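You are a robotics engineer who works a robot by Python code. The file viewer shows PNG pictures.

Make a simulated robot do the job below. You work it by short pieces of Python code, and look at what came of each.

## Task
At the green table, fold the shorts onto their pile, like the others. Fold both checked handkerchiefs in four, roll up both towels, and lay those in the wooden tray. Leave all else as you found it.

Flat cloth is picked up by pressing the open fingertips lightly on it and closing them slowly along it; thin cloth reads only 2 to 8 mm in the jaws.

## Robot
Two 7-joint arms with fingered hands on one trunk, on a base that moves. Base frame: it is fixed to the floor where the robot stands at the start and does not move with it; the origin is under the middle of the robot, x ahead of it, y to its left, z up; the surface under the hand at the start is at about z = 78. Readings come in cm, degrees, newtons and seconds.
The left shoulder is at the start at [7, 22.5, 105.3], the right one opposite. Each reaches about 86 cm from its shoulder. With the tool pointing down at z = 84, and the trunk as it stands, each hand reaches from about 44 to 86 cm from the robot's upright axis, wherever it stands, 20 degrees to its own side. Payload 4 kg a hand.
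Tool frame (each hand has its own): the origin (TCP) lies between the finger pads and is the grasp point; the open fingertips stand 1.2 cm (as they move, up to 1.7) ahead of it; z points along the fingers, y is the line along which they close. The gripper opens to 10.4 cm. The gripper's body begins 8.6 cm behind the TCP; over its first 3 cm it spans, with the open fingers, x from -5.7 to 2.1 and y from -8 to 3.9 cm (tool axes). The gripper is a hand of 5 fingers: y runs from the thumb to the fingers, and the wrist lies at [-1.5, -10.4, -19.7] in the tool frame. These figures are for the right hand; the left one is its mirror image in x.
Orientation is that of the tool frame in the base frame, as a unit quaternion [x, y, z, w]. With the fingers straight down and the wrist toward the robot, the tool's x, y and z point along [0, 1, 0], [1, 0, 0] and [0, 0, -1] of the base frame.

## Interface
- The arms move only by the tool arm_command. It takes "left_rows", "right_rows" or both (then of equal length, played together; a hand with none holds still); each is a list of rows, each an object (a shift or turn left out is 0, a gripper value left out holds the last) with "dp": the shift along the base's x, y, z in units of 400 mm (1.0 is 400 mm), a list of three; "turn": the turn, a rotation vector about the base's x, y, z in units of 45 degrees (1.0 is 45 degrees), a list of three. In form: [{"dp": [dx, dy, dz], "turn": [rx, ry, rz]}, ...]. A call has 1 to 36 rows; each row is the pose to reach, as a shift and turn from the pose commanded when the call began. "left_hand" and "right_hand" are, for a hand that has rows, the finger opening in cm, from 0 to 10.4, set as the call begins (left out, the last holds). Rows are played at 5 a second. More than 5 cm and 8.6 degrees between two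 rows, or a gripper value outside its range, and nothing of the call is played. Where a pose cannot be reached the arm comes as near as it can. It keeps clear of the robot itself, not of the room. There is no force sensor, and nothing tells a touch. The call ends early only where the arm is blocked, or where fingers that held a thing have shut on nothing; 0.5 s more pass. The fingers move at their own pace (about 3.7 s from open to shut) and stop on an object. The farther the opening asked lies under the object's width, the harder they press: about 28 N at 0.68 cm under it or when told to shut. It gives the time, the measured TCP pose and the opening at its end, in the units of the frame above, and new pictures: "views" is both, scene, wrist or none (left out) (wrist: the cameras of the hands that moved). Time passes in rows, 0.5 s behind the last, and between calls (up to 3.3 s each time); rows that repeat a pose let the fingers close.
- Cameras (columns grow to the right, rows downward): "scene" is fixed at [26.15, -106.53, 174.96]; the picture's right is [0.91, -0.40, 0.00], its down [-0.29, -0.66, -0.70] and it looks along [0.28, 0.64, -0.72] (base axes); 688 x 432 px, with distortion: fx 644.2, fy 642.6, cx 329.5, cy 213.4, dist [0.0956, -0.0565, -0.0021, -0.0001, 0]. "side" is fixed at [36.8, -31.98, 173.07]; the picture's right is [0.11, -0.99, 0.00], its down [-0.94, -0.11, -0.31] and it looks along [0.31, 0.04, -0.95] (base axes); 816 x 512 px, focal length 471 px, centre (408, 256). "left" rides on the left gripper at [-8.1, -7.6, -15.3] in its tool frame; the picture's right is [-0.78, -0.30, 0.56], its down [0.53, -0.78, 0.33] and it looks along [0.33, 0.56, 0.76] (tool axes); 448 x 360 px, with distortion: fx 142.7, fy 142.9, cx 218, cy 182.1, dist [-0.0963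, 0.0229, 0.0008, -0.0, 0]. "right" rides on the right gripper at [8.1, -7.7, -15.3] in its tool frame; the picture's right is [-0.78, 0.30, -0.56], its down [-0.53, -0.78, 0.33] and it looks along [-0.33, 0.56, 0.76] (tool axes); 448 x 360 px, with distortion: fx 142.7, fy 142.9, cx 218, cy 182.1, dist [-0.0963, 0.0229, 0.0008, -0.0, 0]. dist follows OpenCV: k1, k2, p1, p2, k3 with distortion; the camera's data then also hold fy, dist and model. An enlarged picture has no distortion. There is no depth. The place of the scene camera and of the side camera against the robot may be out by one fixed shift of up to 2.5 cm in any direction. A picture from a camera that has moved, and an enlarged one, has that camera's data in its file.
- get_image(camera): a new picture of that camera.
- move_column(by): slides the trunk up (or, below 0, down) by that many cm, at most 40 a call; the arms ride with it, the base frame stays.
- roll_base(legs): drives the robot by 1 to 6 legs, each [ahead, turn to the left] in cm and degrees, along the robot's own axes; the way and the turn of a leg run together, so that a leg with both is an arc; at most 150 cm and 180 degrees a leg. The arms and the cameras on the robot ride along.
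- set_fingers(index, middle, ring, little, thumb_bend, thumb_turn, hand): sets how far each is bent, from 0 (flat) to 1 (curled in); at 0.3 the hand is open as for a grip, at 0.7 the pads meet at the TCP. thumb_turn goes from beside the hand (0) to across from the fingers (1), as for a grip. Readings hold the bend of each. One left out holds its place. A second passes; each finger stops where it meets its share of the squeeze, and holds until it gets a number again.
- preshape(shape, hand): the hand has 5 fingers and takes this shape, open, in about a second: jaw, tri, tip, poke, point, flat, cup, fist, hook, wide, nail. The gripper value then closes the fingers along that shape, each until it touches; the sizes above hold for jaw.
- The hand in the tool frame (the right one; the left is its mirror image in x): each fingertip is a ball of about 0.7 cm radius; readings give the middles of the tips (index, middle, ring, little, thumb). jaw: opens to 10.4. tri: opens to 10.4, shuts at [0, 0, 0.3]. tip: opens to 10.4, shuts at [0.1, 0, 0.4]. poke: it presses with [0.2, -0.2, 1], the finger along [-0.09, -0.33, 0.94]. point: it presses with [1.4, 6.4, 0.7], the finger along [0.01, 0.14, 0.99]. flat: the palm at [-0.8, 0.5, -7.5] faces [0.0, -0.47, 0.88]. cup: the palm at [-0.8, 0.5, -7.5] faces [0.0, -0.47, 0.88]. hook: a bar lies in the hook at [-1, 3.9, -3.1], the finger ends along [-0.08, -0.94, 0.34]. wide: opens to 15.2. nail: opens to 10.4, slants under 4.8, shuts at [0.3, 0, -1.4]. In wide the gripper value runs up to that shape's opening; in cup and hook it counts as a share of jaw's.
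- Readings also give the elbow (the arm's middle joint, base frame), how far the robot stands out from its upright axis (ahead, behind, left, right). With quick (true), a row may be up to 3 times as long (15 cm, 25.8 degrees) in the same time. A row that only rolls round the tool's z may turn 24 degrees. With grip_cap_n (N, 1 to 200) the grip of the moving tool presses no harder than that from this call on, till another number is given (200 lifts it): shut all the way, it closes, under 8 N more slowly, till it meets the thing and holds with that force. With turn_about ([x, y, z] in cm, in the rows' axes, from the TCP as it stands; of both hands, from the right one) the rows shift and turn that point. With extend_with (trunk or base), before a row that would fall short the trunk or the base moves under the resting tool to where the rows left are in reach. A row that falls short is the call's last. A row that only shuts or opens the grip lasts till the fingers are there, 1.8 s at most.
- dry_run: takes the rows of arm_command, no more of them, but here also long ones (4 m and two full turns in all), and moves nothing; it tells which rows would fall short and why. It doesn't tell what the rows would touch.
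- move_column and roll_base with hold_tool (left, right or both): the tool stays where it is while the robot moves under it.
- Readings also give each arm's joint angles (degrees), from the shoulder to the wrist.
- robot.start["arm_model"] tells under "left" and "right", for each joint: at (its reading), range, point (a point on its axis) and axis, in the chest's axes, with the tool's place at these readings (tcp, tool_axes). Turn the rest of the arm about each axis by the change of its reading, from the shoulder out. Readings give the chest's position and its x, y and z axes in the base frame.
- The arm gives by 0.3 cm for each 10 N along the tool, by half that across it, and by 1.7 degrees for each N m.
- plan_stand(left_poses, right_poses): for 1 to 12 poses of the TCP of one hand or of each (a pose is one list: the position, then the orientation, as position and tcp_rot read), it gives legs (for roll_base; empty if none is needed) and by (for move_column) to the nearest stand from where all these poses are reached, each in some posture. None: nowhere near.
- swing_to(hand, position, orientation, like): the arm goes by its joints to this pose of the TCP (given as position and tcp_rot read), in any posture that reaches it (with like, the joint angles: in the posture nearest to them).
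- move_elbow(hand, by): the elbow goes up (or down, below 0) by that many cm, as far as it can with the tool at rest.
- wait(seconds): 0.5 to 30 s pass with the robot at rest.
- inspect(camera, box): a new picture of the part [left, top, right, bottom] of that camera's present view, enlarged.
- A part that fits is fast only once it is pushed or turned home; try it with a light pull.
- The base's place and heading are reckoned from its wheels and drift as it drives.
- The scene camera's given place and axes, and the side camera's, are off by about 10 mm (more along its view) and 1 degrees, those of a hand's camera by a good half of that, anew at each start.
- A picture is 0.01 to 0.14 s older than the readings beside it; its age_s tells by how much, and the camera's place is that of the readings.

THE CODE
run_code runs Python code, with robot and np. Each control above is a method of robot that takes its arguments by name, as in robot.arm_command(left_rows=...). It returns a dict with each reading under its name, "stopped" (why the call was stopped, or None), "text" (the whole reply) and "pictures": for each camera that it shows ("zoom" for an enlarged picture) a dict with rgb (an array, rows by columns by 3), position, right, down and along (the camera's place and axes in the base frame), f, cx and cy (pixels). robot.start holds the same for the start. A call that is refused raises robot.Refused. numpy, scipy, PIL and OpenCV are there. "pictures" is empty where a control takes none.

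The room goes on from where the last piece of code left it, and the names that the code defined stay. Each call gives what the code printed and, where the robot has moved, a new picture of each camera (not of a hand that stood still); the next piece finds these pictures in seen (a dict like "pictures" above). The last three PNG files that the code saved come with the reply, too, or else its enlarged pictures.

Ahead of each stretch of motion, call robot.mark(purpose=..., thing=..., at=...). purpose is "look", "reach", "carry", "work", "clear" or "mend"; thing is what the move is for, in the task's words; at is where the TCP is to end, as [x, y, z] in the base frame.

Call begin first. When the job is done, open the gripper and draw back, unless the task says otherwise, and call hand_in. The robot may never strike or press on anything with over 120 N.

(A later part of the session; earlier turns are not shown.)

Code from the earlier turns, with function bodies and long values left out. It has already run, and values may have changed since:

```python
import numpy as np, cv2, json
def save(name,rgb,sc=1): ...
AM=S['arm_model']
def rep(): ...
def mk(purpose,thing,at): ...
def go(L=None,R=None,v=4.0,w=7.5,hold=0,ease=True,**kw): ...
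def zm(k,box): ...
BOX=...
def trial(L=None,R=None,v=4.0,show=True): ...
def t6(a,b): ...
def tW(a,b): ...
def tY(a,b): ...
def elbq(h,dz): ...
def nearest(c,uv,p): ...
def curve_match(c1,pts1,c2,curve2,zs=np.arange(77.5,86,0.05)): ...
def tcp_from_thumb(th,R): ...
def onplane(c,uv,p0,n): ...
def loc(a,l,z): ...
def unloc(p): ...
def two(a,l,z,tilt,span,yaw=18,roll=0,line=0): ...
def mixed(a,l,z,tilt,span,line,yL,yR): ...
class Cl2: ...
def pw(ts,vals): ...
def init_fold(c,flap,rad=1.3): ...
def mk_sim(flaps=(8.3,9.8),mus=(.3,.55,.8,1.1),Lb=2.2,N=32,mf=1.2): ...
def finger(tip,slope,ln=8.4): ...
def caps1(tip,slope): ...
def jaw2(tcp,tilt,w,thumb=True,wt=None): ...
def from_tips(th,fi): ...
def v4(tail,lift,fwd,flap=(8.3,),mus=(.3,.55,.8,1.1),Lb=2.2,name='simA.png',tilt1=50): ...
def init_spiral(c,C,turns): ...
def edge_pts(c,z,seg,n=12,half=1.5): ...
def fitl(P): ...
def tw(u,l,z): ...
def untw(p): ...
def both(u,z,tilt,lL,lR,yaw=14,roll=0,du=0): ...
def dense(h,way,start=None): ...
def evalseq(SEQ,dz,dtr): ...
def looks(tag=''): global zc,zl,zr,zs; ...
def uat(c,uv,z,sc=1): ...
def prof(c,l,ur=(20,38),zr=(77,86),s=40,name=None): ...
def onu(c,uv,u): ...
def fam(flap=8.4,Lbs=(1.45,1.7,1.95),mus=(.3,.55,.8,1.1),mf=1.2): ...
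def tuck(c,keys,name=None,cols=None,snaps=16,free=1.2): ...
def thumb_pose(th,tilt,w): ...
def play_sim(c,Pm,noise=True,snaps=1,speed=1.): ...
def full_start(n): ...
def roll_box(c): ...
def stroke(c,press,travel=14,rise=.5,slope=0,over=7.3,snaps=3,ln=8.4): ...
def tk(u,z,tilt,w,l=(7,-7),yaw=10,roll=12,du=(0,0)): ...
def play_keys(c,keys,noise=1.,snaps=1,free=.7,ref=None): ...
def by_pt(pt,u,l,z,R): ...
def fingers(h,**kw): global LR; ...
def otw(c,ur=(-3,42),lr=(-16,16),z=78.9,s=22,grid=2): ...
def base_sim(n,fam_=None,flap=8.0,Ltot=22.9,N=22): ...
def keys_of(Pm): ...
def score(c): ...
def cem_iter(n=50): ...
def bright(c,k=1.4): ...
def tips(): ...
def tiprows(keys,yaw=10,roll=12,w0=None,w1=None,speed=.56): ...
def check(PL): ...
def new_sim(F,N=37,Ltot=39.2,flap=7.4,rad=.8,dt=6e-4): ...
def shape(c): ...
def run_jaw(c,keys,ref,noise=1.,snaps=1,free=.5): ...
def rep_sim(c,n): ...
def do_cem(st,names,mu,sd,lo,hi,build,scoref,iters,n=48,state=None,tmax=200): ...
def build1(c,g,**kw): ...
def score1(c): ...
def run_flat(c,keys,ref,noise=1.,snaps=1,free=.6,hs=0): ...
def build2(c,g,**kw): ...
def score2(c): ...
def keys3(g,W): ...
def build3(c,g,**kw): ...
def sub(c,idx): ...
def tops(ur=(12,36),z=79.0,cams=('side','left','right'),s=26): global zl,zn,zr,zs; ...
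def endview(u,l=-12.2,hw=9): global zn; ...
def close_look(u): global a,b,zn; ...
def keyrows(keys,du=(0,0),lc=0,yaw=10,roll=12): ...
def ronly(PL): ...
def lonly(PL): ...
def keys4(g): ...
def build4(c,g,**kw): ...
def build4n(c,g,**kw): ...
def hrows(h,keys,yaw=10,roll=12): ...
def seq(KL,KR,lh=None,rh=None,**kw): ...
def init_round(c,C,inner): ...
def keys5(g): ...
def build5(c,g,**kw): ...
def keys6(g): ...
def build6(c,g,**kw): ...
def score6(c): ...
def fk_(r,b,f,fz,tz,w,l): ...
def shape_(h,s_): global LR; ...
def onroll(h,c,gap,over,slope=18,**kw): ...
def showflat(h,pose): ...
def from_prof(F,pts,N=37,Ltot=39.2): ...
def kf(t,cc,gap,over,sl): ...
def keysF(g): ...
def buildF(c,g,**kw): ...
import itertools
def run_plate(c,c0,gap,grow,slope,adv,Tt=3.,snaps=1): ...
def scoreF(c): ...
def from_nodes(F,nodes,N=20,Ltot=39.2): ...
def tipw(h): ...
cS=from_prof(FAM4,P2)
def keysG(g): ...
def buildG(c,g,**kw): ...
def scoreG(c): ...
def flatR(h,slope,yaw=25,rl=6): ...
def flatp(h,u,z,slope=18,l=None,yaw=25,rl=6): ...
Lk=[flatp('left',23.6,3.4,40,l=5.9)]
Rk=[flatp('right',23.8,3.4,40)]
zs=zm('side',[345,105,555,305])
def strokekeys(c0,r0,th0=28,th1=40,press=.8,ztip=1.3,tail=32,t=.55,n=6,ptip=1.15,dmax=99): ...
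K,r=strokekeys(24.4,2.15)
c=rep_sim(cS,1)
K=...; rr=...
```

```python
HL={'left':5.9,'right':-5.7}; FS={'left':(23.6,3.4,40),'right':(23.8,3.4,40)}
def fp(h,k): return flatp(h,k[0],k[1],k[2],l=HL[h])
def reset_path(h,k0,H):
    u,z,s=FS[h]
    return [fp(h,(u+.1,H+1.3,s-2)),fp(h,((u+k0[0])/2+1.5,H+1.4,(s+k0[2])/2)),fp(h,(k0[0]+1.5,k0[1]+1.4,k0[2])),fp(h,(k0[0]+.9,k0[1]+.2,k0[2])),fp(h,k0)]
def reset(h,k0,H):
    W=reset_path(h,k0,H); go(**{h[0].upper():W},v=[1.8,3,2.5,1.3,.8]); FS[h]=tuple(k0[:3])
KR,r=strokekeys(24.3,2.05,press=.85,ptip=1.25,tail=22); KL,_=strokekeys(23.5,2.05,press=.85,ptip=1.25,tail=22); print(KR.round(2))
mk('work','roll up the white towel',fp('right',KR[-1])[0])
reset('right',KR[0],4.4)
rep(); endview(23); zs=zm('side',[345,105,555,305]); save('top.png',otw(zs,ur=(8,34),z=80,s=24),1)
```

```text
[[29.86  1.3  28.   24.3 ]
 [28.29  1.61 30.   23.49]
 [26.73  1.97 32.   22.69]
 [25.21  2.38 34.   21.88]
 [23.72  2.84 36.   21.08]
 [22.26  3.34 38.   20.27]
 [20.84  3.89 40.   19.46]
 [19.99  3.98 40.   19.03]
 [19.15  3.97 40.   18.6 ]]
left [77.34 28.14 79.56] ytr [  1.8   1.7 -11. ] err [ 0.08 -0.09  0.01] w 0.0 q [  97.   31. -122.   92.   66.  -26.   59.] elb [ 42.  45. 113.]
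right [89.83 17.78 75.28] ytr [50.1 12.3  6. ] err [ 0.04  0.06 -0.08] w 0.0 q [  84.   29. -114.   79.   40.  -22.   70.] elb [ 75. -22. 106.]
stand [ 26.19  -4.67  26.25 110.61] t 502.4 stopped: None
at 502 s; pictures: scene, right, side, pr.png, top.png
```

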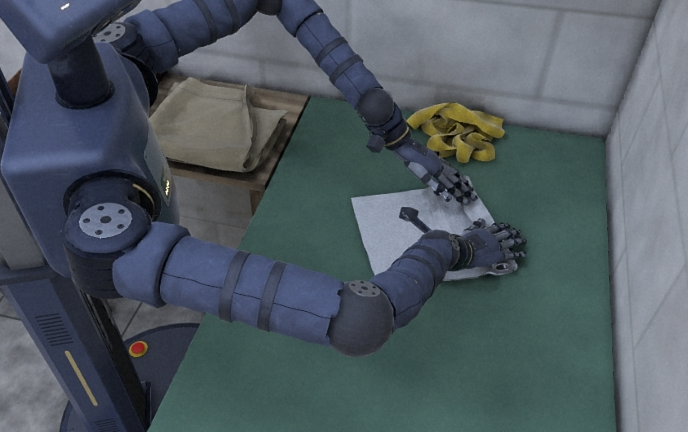

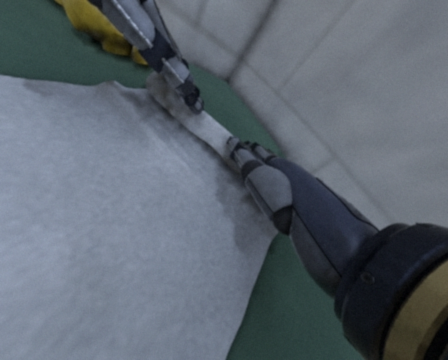

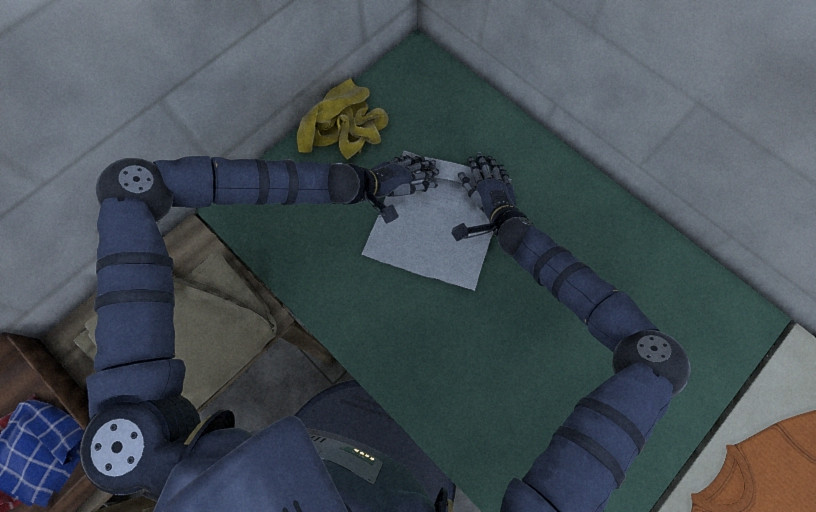

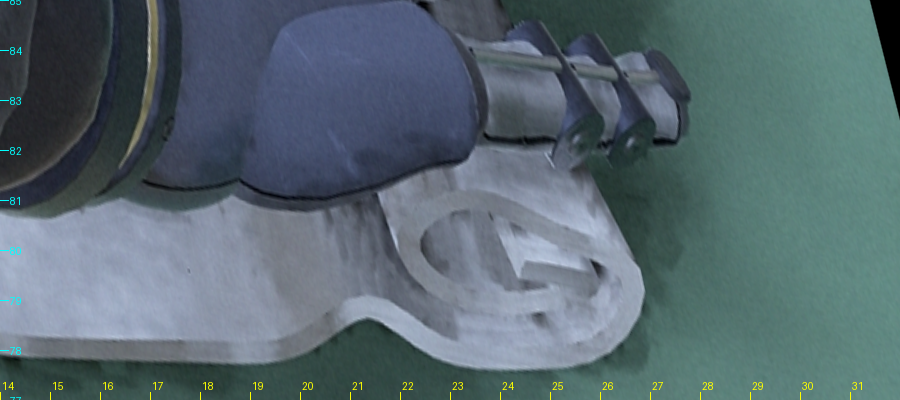

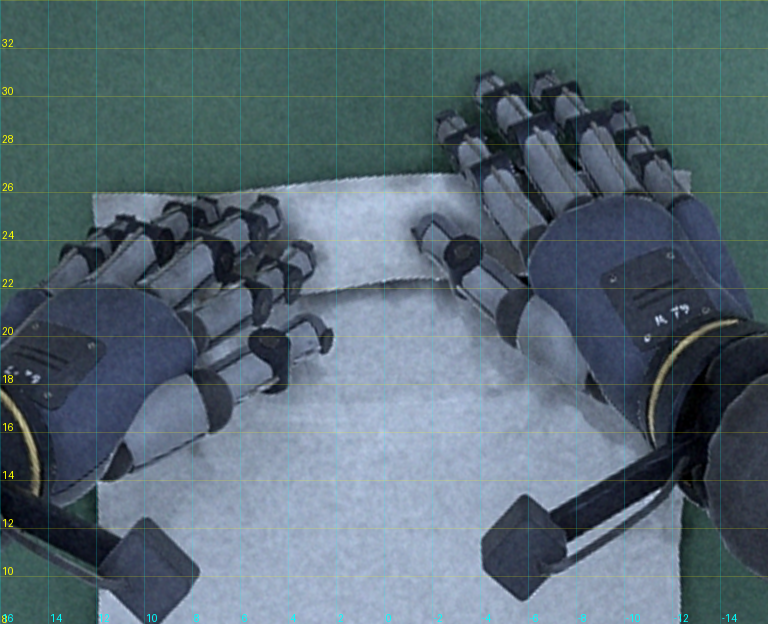

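```python
KR,r=strokekeys(24.3,2.1,press=.75,ptip=1.2,tail=22); KL,_=strokekeys(23.6,2.1,press=.75,ptip=1.2,tail=22)
reset('left',KL[0],4.4)
def stroke2(KL,KR,i0=1,i1=None,v=1.2):
    go(L=[fp('left',k) for k in KL[i0:i1]],R=[fp('right',k) for k in KR[i0:i1]],v=v,w=4)
    FS['left']=tuple(KL[i0:i1][-1][:3]); FS['right']=tuple(KR[i0:i1][-1][:3])
KL[1:,0]+=np.linspace(.05,.45,len(KL)-1)
stroke2(KL,KR,1,7)
rep(); print(FS); close_look(19); zs=zm('side',[345,105,555,305]); save('top.png',otw(zs,ur=(-2,28),z=80,s=24),1)
```

```text
left [74.24 26.73 80.24] ytr [  1.8   1.6 -11.2] err [ 0.05 -0.07  0.01] w 0.0 q [  96.   36. -118.  100.   58.  -32.   65.] elb [ 40.  47. 112.]
right [80.76 13.63 80.14] ytr [48.3  1.7 11.3] err [-0.02  0.12 -0.09] w 0.0 q [  96.   37. -119.  101.   56.  -32.   69.] elb [ 75. -26. 112.]
stand [ 26.19  -4.67  26.25 110.52] t 507.1 stopped: None
{'left': (np.float64(20.204952094429075), np.float64(4.074465023165863), np.float64(40.0)), 'right': (np.float64(20.569237808714792), np.float64(4.074465023165863), np.float64(40.0))}
at 507 s; pictures: scene, right, left, side, a.png, pr.png, top.png
```

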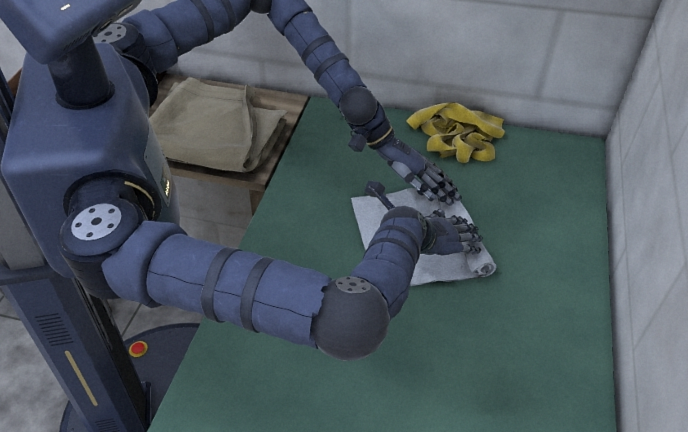

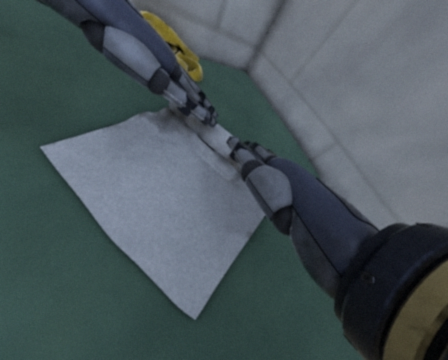

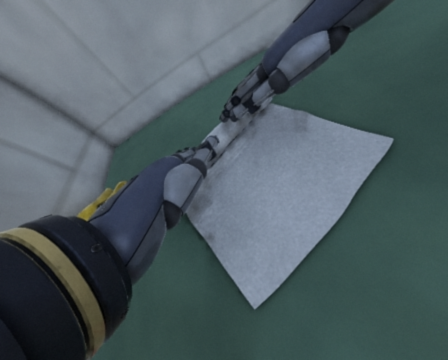

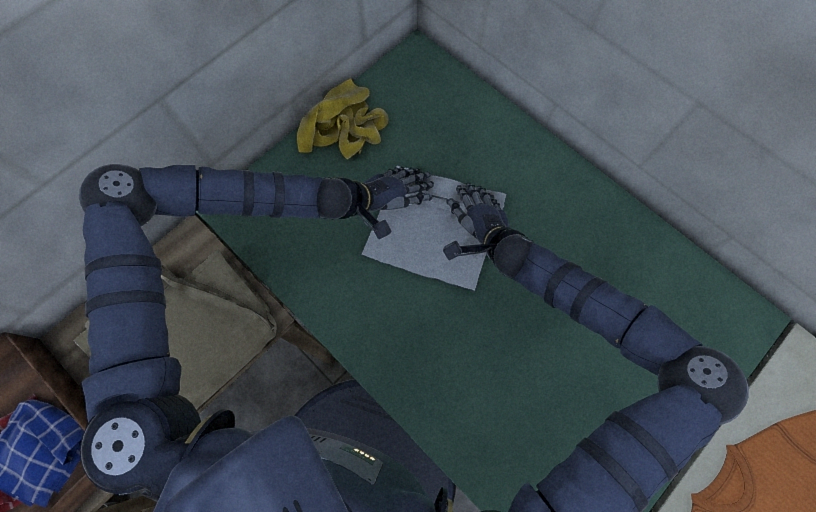

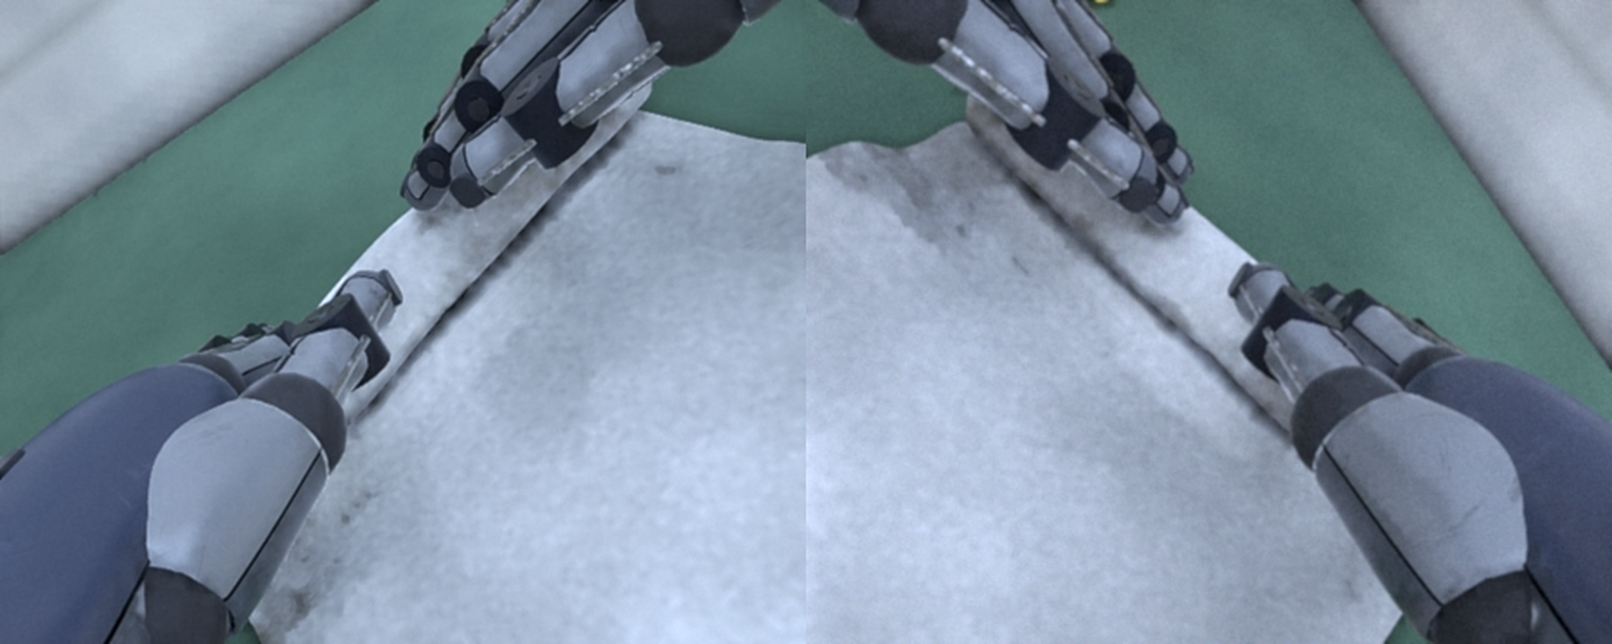

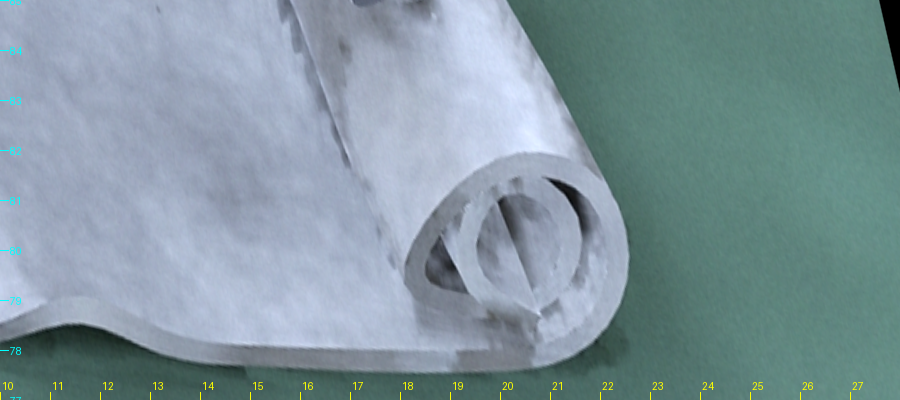

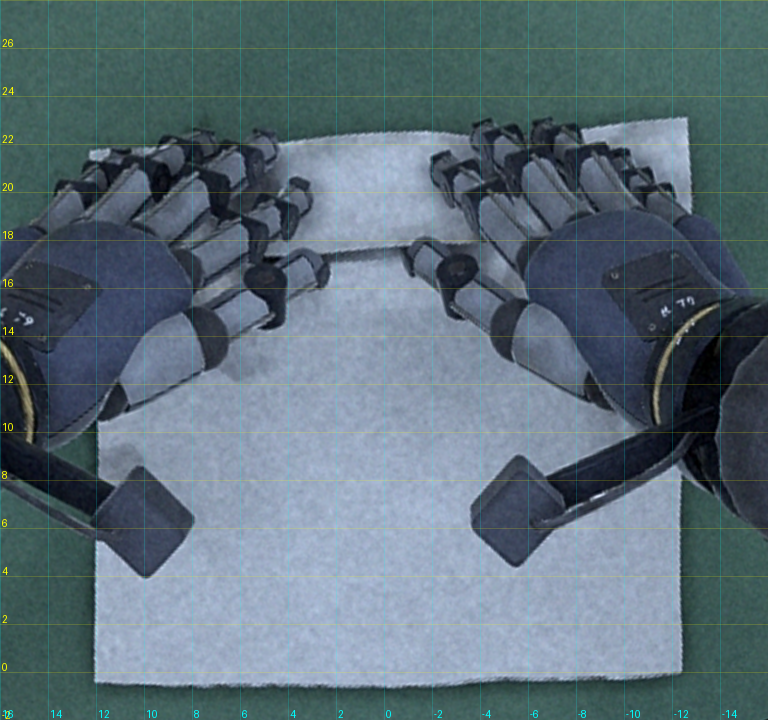

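```python
def reset(h,k0,H,dz=0):
    W=reset_path(h,k0,H); o='left' if h=='right' else 'right'; kw={h[0].upper():W}
    if dz:
        FS[o]=(FS[o][0],FS[o][1]+dz,FS[o][2]); kw[o[0].upper()]=[fp(o,FS[o])]*len(W)
    go(**kw,v=[1.8,3,2.5,1.3,.8]); FS[h]=tuple(k0[:3])
def cycle(cL,cR,r,th0=25,press=.8,i1=7,skew=0,dmax=99):
    KR,_=strokekeys(cR,r,th0=th0,press=press,ptip=1.2,tail=22,t=.45,dmax=dmax); KL,r1=strokekeys(cL,r,th0=th0,press=press,ptip=1.2,tail=22,t=.45,dmax=dmax)
    KL[1:,0]+=np.linspace(0,skew,len(KL))[1:]; KL[-3:,1]-=[.15,.15,.15]; KR[-3:,1]-=[.15,.15,.15]
    mk('work','roll up the towel',fp('right',KR[:i1][-1])[0])
    reset('right',KR[0],2*r+.1,dz=-.25); reset('left',KL[0],2*r+.1); stroke2(KL,KR,1,i1)
    print(np.round(FS['left'],1),np.round(FS['right'],1),'planned centre',KR[:i1][-1,3].round(1))
def see(u):
    global zs
    endview(u); zs=zm('side',[345,135,555,335]); save('top.png',otw(zs,ur=(max(u-22,-10),u+8),z=80,s=24),1)
cycle(19.4,20.2,2.15,skew=.9)
rep(); see(15)
```

```text
[15.6  3.9 40. ] [15.7  3.9 40. ] planned centre 14.2
left [70.07 24.72 80.03] ytr [  1.7   1.6 -10.9] err [ 0.07 -0.12 -0.07] w 0.0 q [  92.   41. -113.  111.   49.  -39.   71.] elb [ 37.  48. 110.]
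right [76.44 11.53 80.01] ytr [48.6  1.5 11. ] err [ 0.06  0.06 -0.09] w 0.0 q [  92.   42. -114.  112.   47.  -40.   74.] elb [ 75. -29. 111.]
stand [ 26.22  -4.7   26.25 110.44] t 514.1 stopped: None
at 514 s; pictures: scene, right, left, side, pr.png, top.png
```

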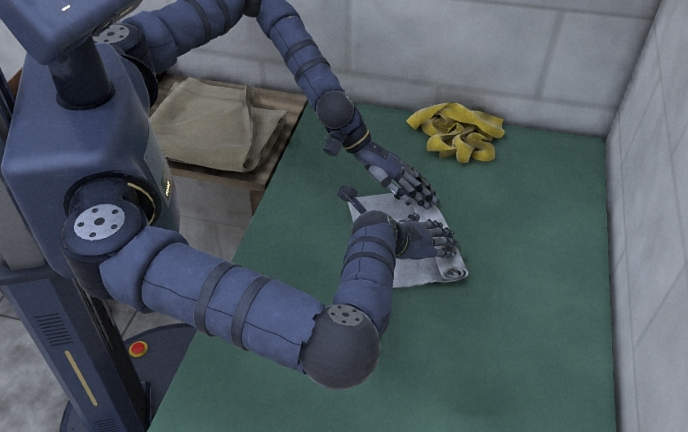

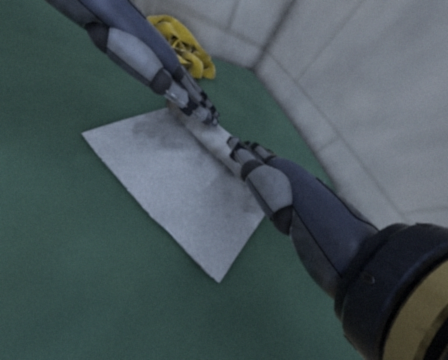

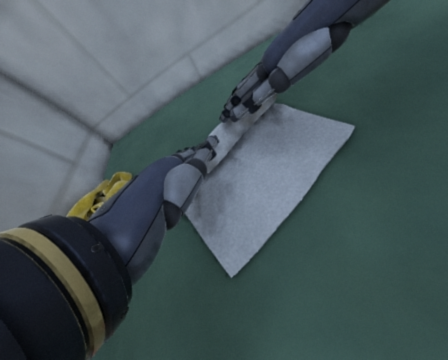

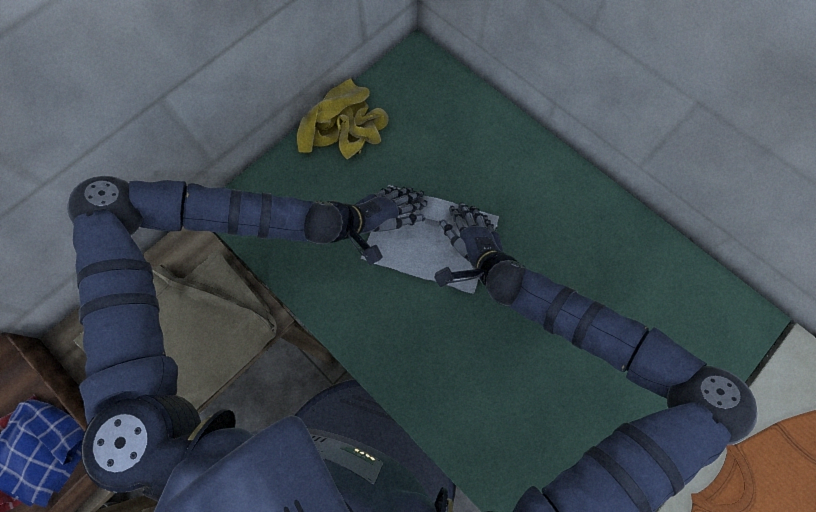

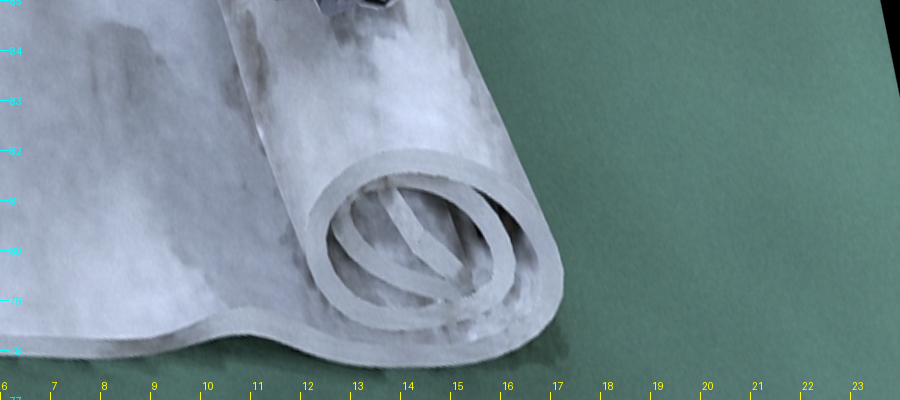

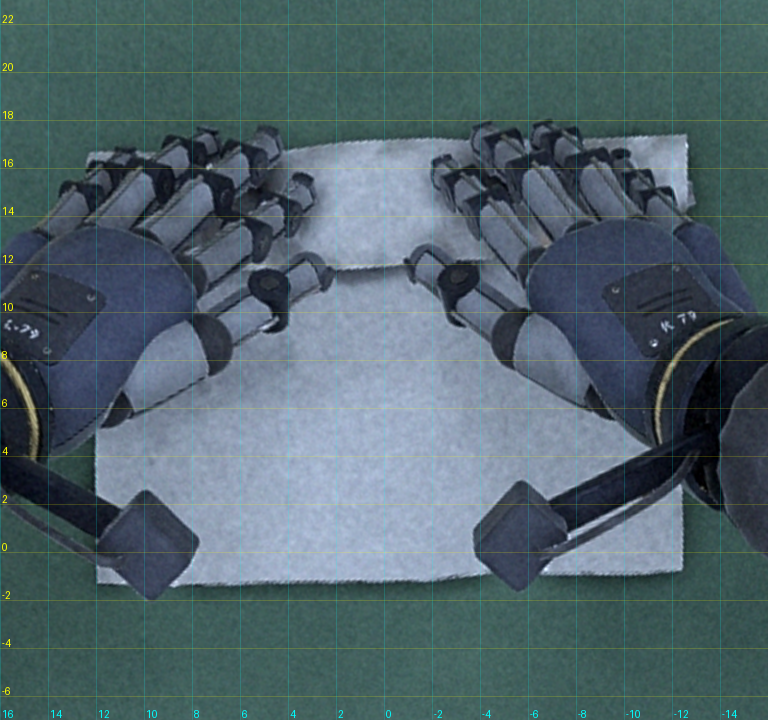

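```python
cycle(14.1,14.6,2.3,th0=26,press=.85,skew=.5)
rep(); see(9)
```

```text
[ 9.8  4.2 40. ] [ 9.9  4.2 40. ] planned centre 8.4
left [64.79 22.32 80.35] ytr [  1.8   1.6 -10.9] err [ 0.05 -0.07  0.03] w 0.0 q [  86.   46. -109.  123.   40.  -47.   77.] elb [ 34.  49. 109.]
right [71.11  9.12 80.28] ytr [48.3  1.5 11. ] err [ 0.    0.11 -0.04] w 0.0 q [  88.   46. -111.  124.   38.  -48.   81.] elb [ 74. -31. 109.]
stand [ 26.18  -4.67  26.25 110.74] t 521.9 stopped: None
at 522 s; pictures: scene, right, left, side, pr.png, top.png
```

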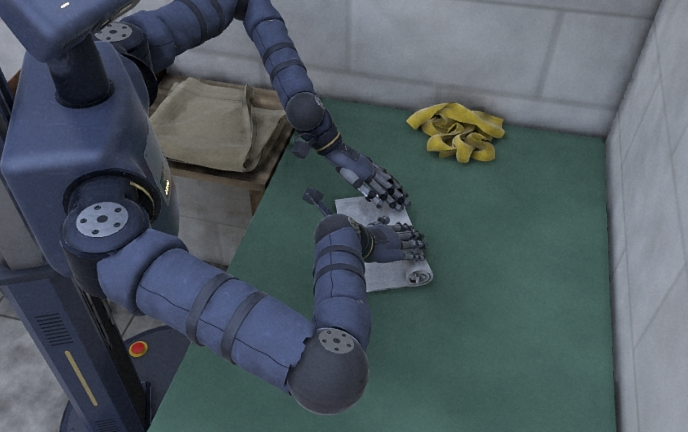

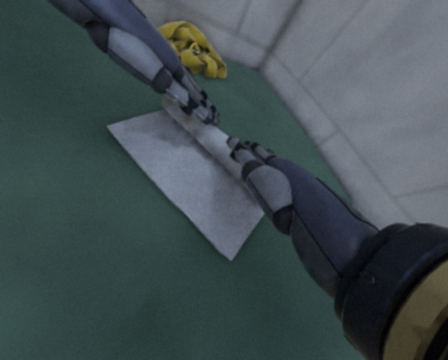

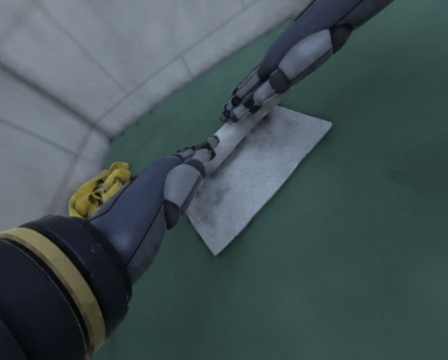

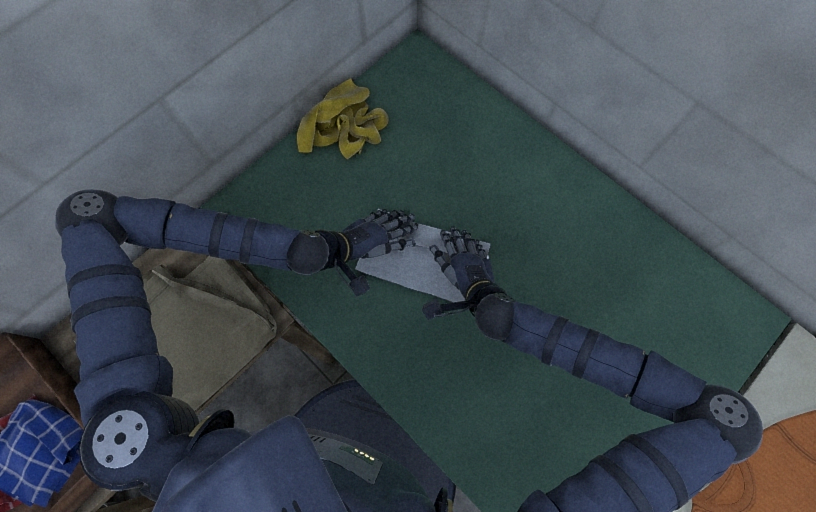

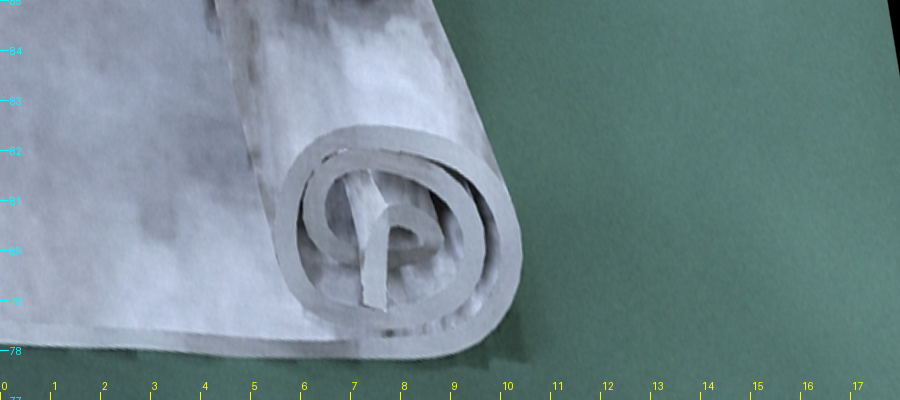

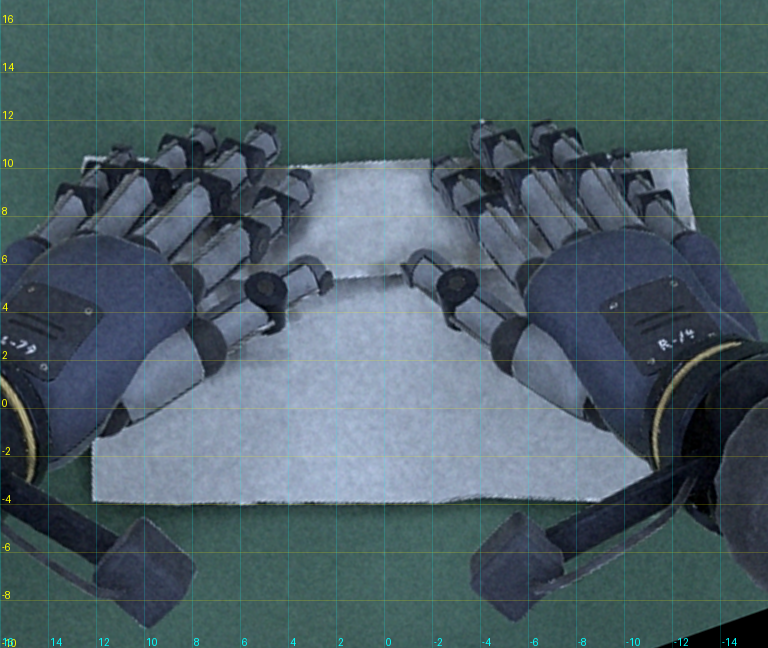

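```python
def strokekeys2(c0,r0,s0=7.3,th0=18,th1=22,press=.75,t=.4,n=5,send=0.):
    rad=np.radians; d1=s0-send-r0*rad(th1-th0); K=[]
    for a in np.linspace(0,1,n+1):
        d=a*d1; r=np.sqrt(r0**2+d*t/np.pi); th=th0+(th1-th0)*a; s=s0+(send-s0)*a; D=r-press+.75
        K.append((c0-d+D*np.sin(rad(th))+s*np.cos(rad(th)),r+D*np.cos(rad(th))-s*np.sin(rad(th)),th,c0-d))
    return np.array(K),r
K1,r1=strokekeys2(7.9,2.33); K2,r2=strokekeys2(.8,r1); print(K1.round(2),K2.round(2)); print(AM['left']['range'])
def rp(h,K): return reset_path(h,K[0],4.8)+[fp(h,k) for k in K[1:]]
trial(rp('left',K1),rp('right',K1),v=2)
trial(rp('left',K1)+[fp('left',K2[-1])],rp('right',K1)+[fp('right',K2[-1])],v=2)
print(BOX)
```

```text
[[15.56  2.29 18.    7.9 ]
 [12.76  2.73 18.8   6.47]
 [ 9.98  3.2  19.6   5.05]
 [ 7.21  3.72 20.4   3.62]
 [ 4.45  4.27 21.2   2.19]
 [ 1.71  4.85 22.    0.76]] [[ 8.52  2.66 18.    0.8 ]
 [ 5.73  3.09 18.8  -0.62]
 [ 2.94  3.56 19.6  -2.05]
 [ 0.18  4.06 20.4  -3.47]
 [-2.58  4.61 21.2  -4.9 ]
 [-5.32  5.19 22.   -6.32]]
[[-66.0, 170.0], [-23.0, 147.0], [-147.0, 147.0], [2.0, 144.0], [-164.0, 164.0], [-115.0, 115.0], [-172.0, 172.0]]
16 rows: every row is in reach
    left [  63.   51. -106.  138.   -6.  -63.   88.] [ 29.  49. 100.] (np.float64(3.5), 'wrist/pile', 12)
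    right [  65.   50. -109.  139.   -7.  -67.   92.] [ 71. -34. 101.] (np.float64(5.3), 'cam/green', 7)
20 rows: left hand would fall short: row 19, 20 (row 19: joint 4 at its end (1 is at the shoulder); short by 2.1 cm and 0.0 degrees; the last pose is in reach with the trunk moved by 5.0 cm; with extend_with the robot looks for a place fro
    left [  56.   52. -111.  144.  -17.  -73.   89.] [27. 49. 98.] (np.float64(3.5), 'wrist/pile', 12)
    right [  58.   49. -114.  144.  -18.  -79.   92.] [ 70. -34.  98.] (np.float64(5.4), 'cam/green', 7)
{'tray': ((-22, 27.5, 78), (7, 60, 86.5)), 'pile': ((10, 26, 78), (43, 56, 84.3)), 'side': ((-32, 26.3, 70), (44, 60, 78.2)), 'green': ((44.5, -120, 74), (115, 60.5, 78.2)), 'wallL': ((-200, 60.5, 0), (200, 100, 300)), 'wallB': ((115, -200, 0), (200, 100, 300))}
at 522 s; pictures: scene, side
```

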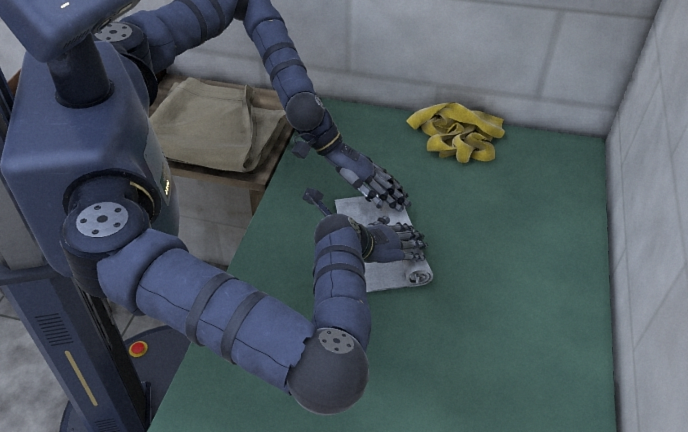

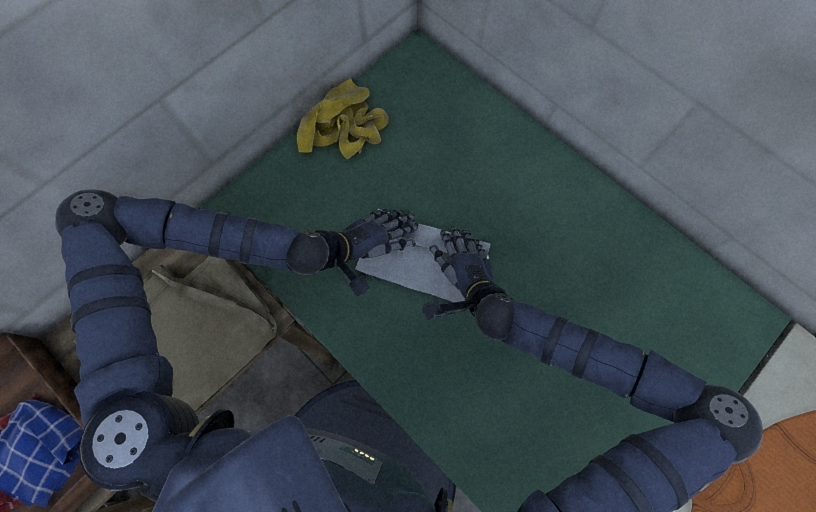

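```python
def cycle2(cL,cR,r,**kw):
    KR,_=strokekeys2(cR,r,**kw); KL,r1=strokekeys2(cL,r,**kw); KL[-2:,1]-=[.1,.25]; KR[-2:,1]-=[.1,.25]
    mk('work','roll up the towel',fp('right',KR[-1])[0])
    reset('right',KR[0],2*r+.2,dz=-.15); reset('left',KL[0],2*r+.2); stroke2(KL,KR,1,None,v=1.4)
    print(np.round(FS['left'],1),np.round(FS['right'],1),'planned centre',KR[-1,3].round(1))
cycle2(7.7,7.95,2.3,t=.35,press=.8)
rep(); see(2)
```

```text
[ 1.5  4.5 22. ] [ 1.7  4.5 22. ] planned centre 0.8
left [58.29 19.27 77.56] ytr [-0.3 18.3 -3.4] err [ 0.06 -0.08  0.02] w 0.0 q [  62.   51. -106.  138.   -7.  -63.   88.] elb [ 29.  49. 100.]
right [64.71  6.11 77.47] ytr [50.3 18.4  3.7] err [-0.01  0.08 -0.07] w 0.0 q [  64.   49. -109.  138.   -8.  -67.   92.] elb [ 71. -34. 100.]
stand [ 26.2   -4.69  26.25 110.7 ] t 529.3 stopped: None
at 530 s; pictures: scene, right, left, side, pr.png, top.png
```

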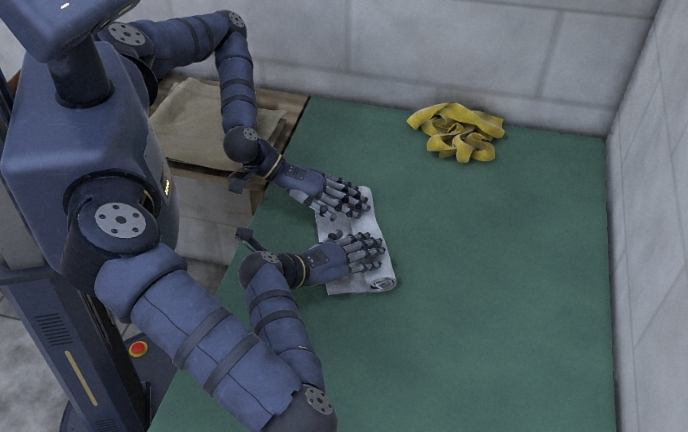

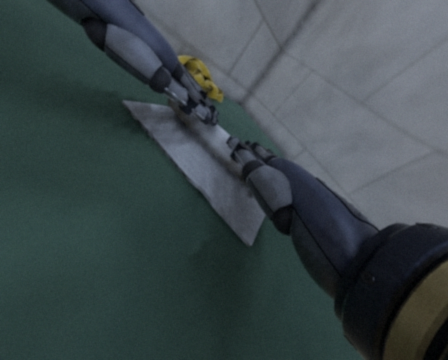

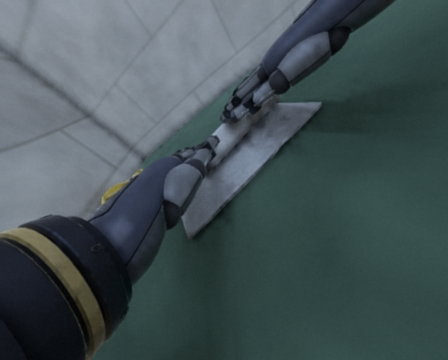

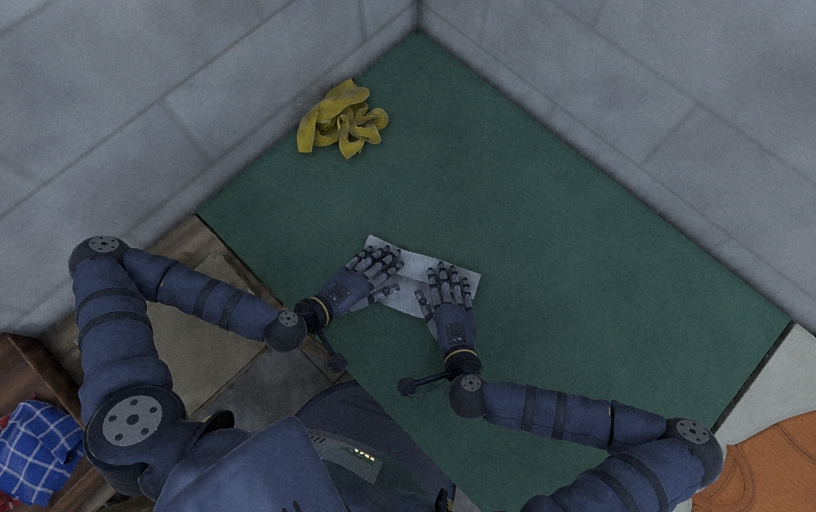

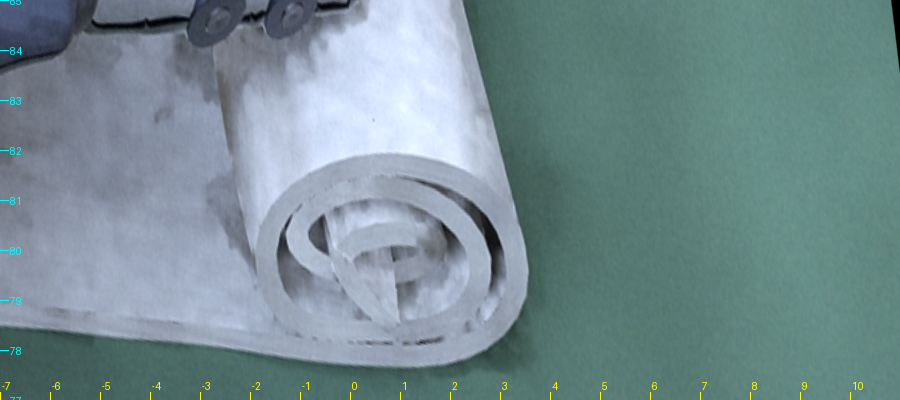

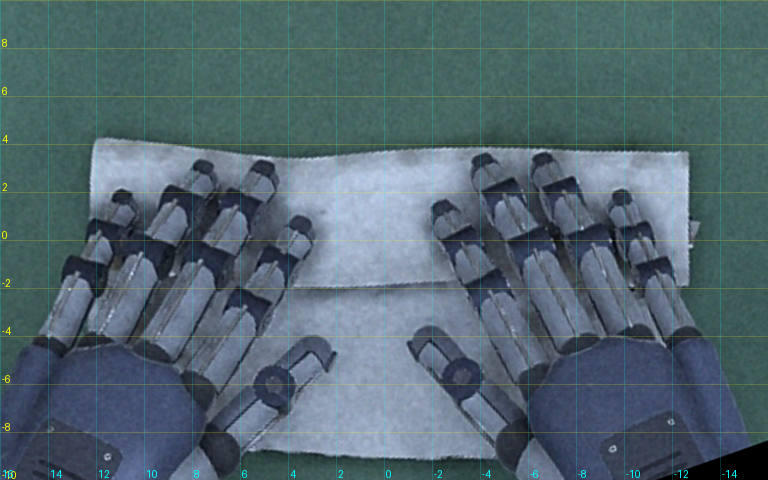

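```python
def spiral_state(F,tail=9.8,r0=2.3,pitch=.58,c0=.85):
    pts=[(c0,.225)]; ph=0; s=0
    while s<39.2-tail:
        r=max(r0-pitch*ph/2/np.pi,.45); ph+=.1/r; s+=.1; pts.append((c0+r*np.sin(ph),.225+r0-r*np.cos(ph)))
    return from_prof(F,pts)
FAM5=np.array([[2.1,.9,1.0,.15,.3],[2.1,.9,1.0,.15,.45],[2.1,.9,.7,.25,.35],[2.2,1.1,1.2,.25,.6]])
cT=spiral_state(FAM5); run_flat(cT,[(0,1.7,5.2,20),(.4,1.7,4.9,20),(.8,1.7,4.9,20)],0,noise=0,free=0); print([x.round(1) for x in shape(cT)],cT.x[:,0].real.round(1)); cT.log=[]
G=list(itertools.product((6,14,22),(.2,.45,.8,1.3)))
c=rep_sim(cT,len(G)); A=np.repeat(np.array(G,float),cT.nb,0); tn,neg,a,b,h,_=shape(c); x0=c.x[:,0].real.copy(); cc=(a+b)/2; rr=h/2+.08
ks=[]
for i,al in enumerate(np.linspace(0,1,4)):
    d=7*al; r=np.sqrt(rr**2+d*.45/np.pi); th=np.radians(A[:,0]); D=r-A[:,1]+.75; s=7.3-d
    ks.append((.3+.7*i,-d+D*np.sin(th)+s*np.cos(th),r+D*np.cos(th)-s*np.sin(th),A[:,0]))
ks=[(0,ks[0][1],ks[0][2]+A[:,1],A[:,0])]+ks
run_flat(c,ks,cc,noise=0,free=0); tn2,_,a2,b2,h2,_=shape(c); sl=x0-c.x[:,0].real; net=cc-(a2+b2)/2-sl
for i,g in enumerate(G): print(g,'net',net.reshape(len(G),-1)[i].round(1),'slide',sl.reshape(len(G),-1)[i].round(1),'N',c.fmax.reshape(len(G),-1)[i].round())
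```

```text
[array([799.3, 799.7, 802.9, 775.9]), array([3.7, 3.7, 3.9, 2.3]), array([4.2, 4.2, 4.2, 4.5]), array([9. , 8.9, 8.8, 9.2]), array([4.2, 4.2, 4.2, 4.3]), array([18., 18., 17., 18.])] [-8.8 -8.8 -8.8 -8.8]
(6, 0.2) net [-1.4 -1.4 -1.5 -4.7] slide [ 0. -0.  0. -0.] N [1. 1. 3. 2.]
(6, 0.45) net [-1.2 -1.2 -1.1 -1.6] slide [ 0. -0.  0.  0.] N [ 5.  5.  8. 11.]
(6, 0.8) net [-0.8 -0.8 -0.8  5.9] slide [0. 0. 0. 0.] N [10. 10. 14. 17.]
(6, 1.3) net [-0.6 -0.6 -0.6  6.2] slide [0. 0. 0. 0.] N [18. 18. 22. 32.]
(14, 0.2) net [-0.7 -0.7 -1.3 -0.1] slide [0. 0. 0. 0.] N [ 6.  6. 15. 10.]
(14, 0.45) net [-0.4 -0.3  2.   5.5] slide [0.2 0.  0.  0. ] N [10. 11. 17. 13.]
(14, 0.8) net [-0.5  2.8 -0.5  6.2] slide [1.7 0.  0.9 0. ] N [12. 20. 18. 21.]
(14, 1.3) net [-0.5  3.7 -0.5  6.3] slide [3.2 1.1 2.7 0. ] N [22. 26. 22. 34.]
(22, 0.2) net [2.6 2.6 4.7 5.2] slide [0.1 0.  0.  0. ] N [12. 12. 13.  9.]
(22, 0.45) net [5.3 5.4 5.6 6.1] slide [0.5 0.  0.  0. ] N [11. 13. 15. 14.]
(22, 0.8) net [-0.3  6.   6.   6.3] slide [4.2 0.  0.3 0. ] N [12. 19. 21. 23.]
(22, 1.3) net [-0.5  5.1 -0.4  6.3] slide [4.7 2.1 4.8 0.1] N [17. 20. 27. 36.]
at 530 s; pictures: none, as the robot has not moved
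```

```python
FAM5=np.array([[2.1,.9,1.0,.15,.25],[2.1,.9,1.0,.15,.35],[2.1,.9,.7,.25,.3],[2.2,1.1,1.2,.25,.3]])
cT=spiral_state(FAM5); run_flat(cT,[(0,3.2,4.0,40),(.8,3.2,3.9,40)],0,noise=0,free=0); print([x.round(1) for x in shape(cT)],cT.x[:,0].real.round(1)); cT.log=[]
G=list(itertools.product((30,42,55),(1.0,1.25,1.6),(.1,.5)))
c=rep_sim(cT,len(G)); A=np.repeat(np.array(G,float),cT.nb,0); tn,neg,a,b,h,_=shape(c); x0=c.x[:,0].real.copy(); cc=(a+b)/2; rr=(h+b-a)/4
th=np.radians(A[:,0]); s0=(h/2+(rr+.75-A[:,2])*np.cos(th)-1.1)/np.sin(th); ks=[]
for i,al in enumerate(np.linspace(0,1,4)):
    d=s0*al/A[:,1]; r=np.sqrt(rr**2+d*.45/np.pi); D=r-A[:,2]+.75; s=s0*(1-al)
    ks.append((.3+.6*i,-d+D*np.sin(th)+s*np.cos(th),h/2+r-rr+D*np.cos(th)-s*np.sin(th),A[:,0]))
ks=[(0,ks[0][1]+A[:,2]*np.sin(th),ks[0][2]+A[:,2]*np.cos(th),A[:,0])]+ks
run_flat(c,ks,cc,noise=0,free=0); tn2,_,a2,b2,h2,_=shape(c); sl=x0-c.x[:,0].real; net=cc-(a2+b2)/2-sl
for i,g in enumerate(G): print(g,'plan',d.reshape(len(G),-1)[i,0].round(1),'net',net.reshape(len(G),-1)[i].round(1),'slide',sl.reshape(len(G),-1)[i].round(1),'N',c.fmax.reshape(len(G),-1)[i].round())
```

```text
[array([1140.6, 1141.8, 1147.6, 1139.2]), array([3.4, 3.5, 4.2, 4.3]), array([-1.1, -1.1, -1.1, -1.2]), array([3.9, 3.9, 3.7, 3.5]), array([4. , 4. , 4.1, 4.2]), array([12.7, 12.7, 12.7, 11.7])] [-8.9 -8.8 -8.8 -8.9]
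(30, 1.0, 0.1) plan 6.8 net [-0.4  3.3  2.8  3.4] slide [4.3 0.7 0.9 1.4] N [ 6.  8. 11.  8.]
(30, 1.0, 0.5) plan 6.1 net [0.1 0.2 3.2 3.7] slide [4.6 4.4 2.7 2.3] N [13. 14. 18. 19.]
(30, 1.25, 0.1) plan 5.4 net [-0.3  3.5  3.2  3.7] slide [3.2 0.1 0.1 0.5] N [ 6.  7. 10.  6.]
(30, 1.25, 0.5) plan 4.9 net [0.2 0.3 2.8 3.6] slide [3.7 3.6 2.  1.4] N [13. 14. 18. 18.]
(30, 1.6, 0.1) plan 4.2 net [-0.   3.4  3.   3.5] slide [2.4 0.  0.  0. ] N [6. 7. 9. 5.]
(30, 1.6, 0.5) plan 3.8 net [0.2 0.3 2.4 3.2] slide [2.9 2.8 1.5 1. ] N [13. 14. 18. 18.]
(42, 1.0, 0.1) plan 4.5 net [0.4 3.5 2.3 3.4] slide [3.1 0.4 1.6 0.8] N [6. 6. 8. 6.]
(42, 1.0, 0.5) plan 4.1 net [0.2 0.4 0.7 0.8] slide [3.5 3.4 3.2 3.5] N [15. 15. 20. 19.]
(42, 1.25, 0.1) plan 3.6 net [0.4 3.1 2.2 3. ] slide [2.4 0.2 0.9 0.4] N [6. 6. 8. 6.]
(42, 1.25, 0.5) plan 3.3 net [0.2 0.4 0.6 0.8] slide [2.8 2.7 2.5 2.7] N [15. 15. 20. 19.]
(42, 1.6, 0.1) plan 2.8 net [0.3 2.4 2.1 2.4] slide [1.7 0.1 0.3 0.2] N [6. 6. 8. 5.]
(42, 1.6, 0.5) plan 2.6 net [0.2 0.4 0.6 0.8] slide [2.2 2.1 1.9 2.1] N [15. 15. 20. 18.]
(55, 1.0, 0.1) plan 3.1 net [0.5 2.6 0.8 2.2] slide [2.3 0.3 1.9 0.9] N [6. 6. 7. 5.]
(55, 1.0, 0.5) plan 2.8 net [0.4 2.3 0.5 2.1] slide [2.6 0.8 2.3 1.3] N [17. 20. 17. 20.]
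(55, 1.25, 0.1) plan 2.5 net [0.4 2.3 0.7 2.2] slide [1.7 0.1 1.4 0.3] N [6. 6. 7. 5.]
(55, 1.25, 0.5) plan 2.3 net [0.4 2.2 0.5 2.1] slide [2.  0.5 1.8 0.7] N [17. 20. 17. 19.]
(55, 1.6, 0.1) plan 1.9 net [0.4 1.8 0.7 2. ] slide [1.2 0.  0.9 0. ] N [6. 6. 7. 5.]
(55, 1.6, 0.5) plan 1.8 net [0.4 1.9 0.5 1.9] slide [1.6 0.3 1.4 0.4] N [17. 20. 17. 19.]
at 530 s; pictures: none, as the robot has not moved
```

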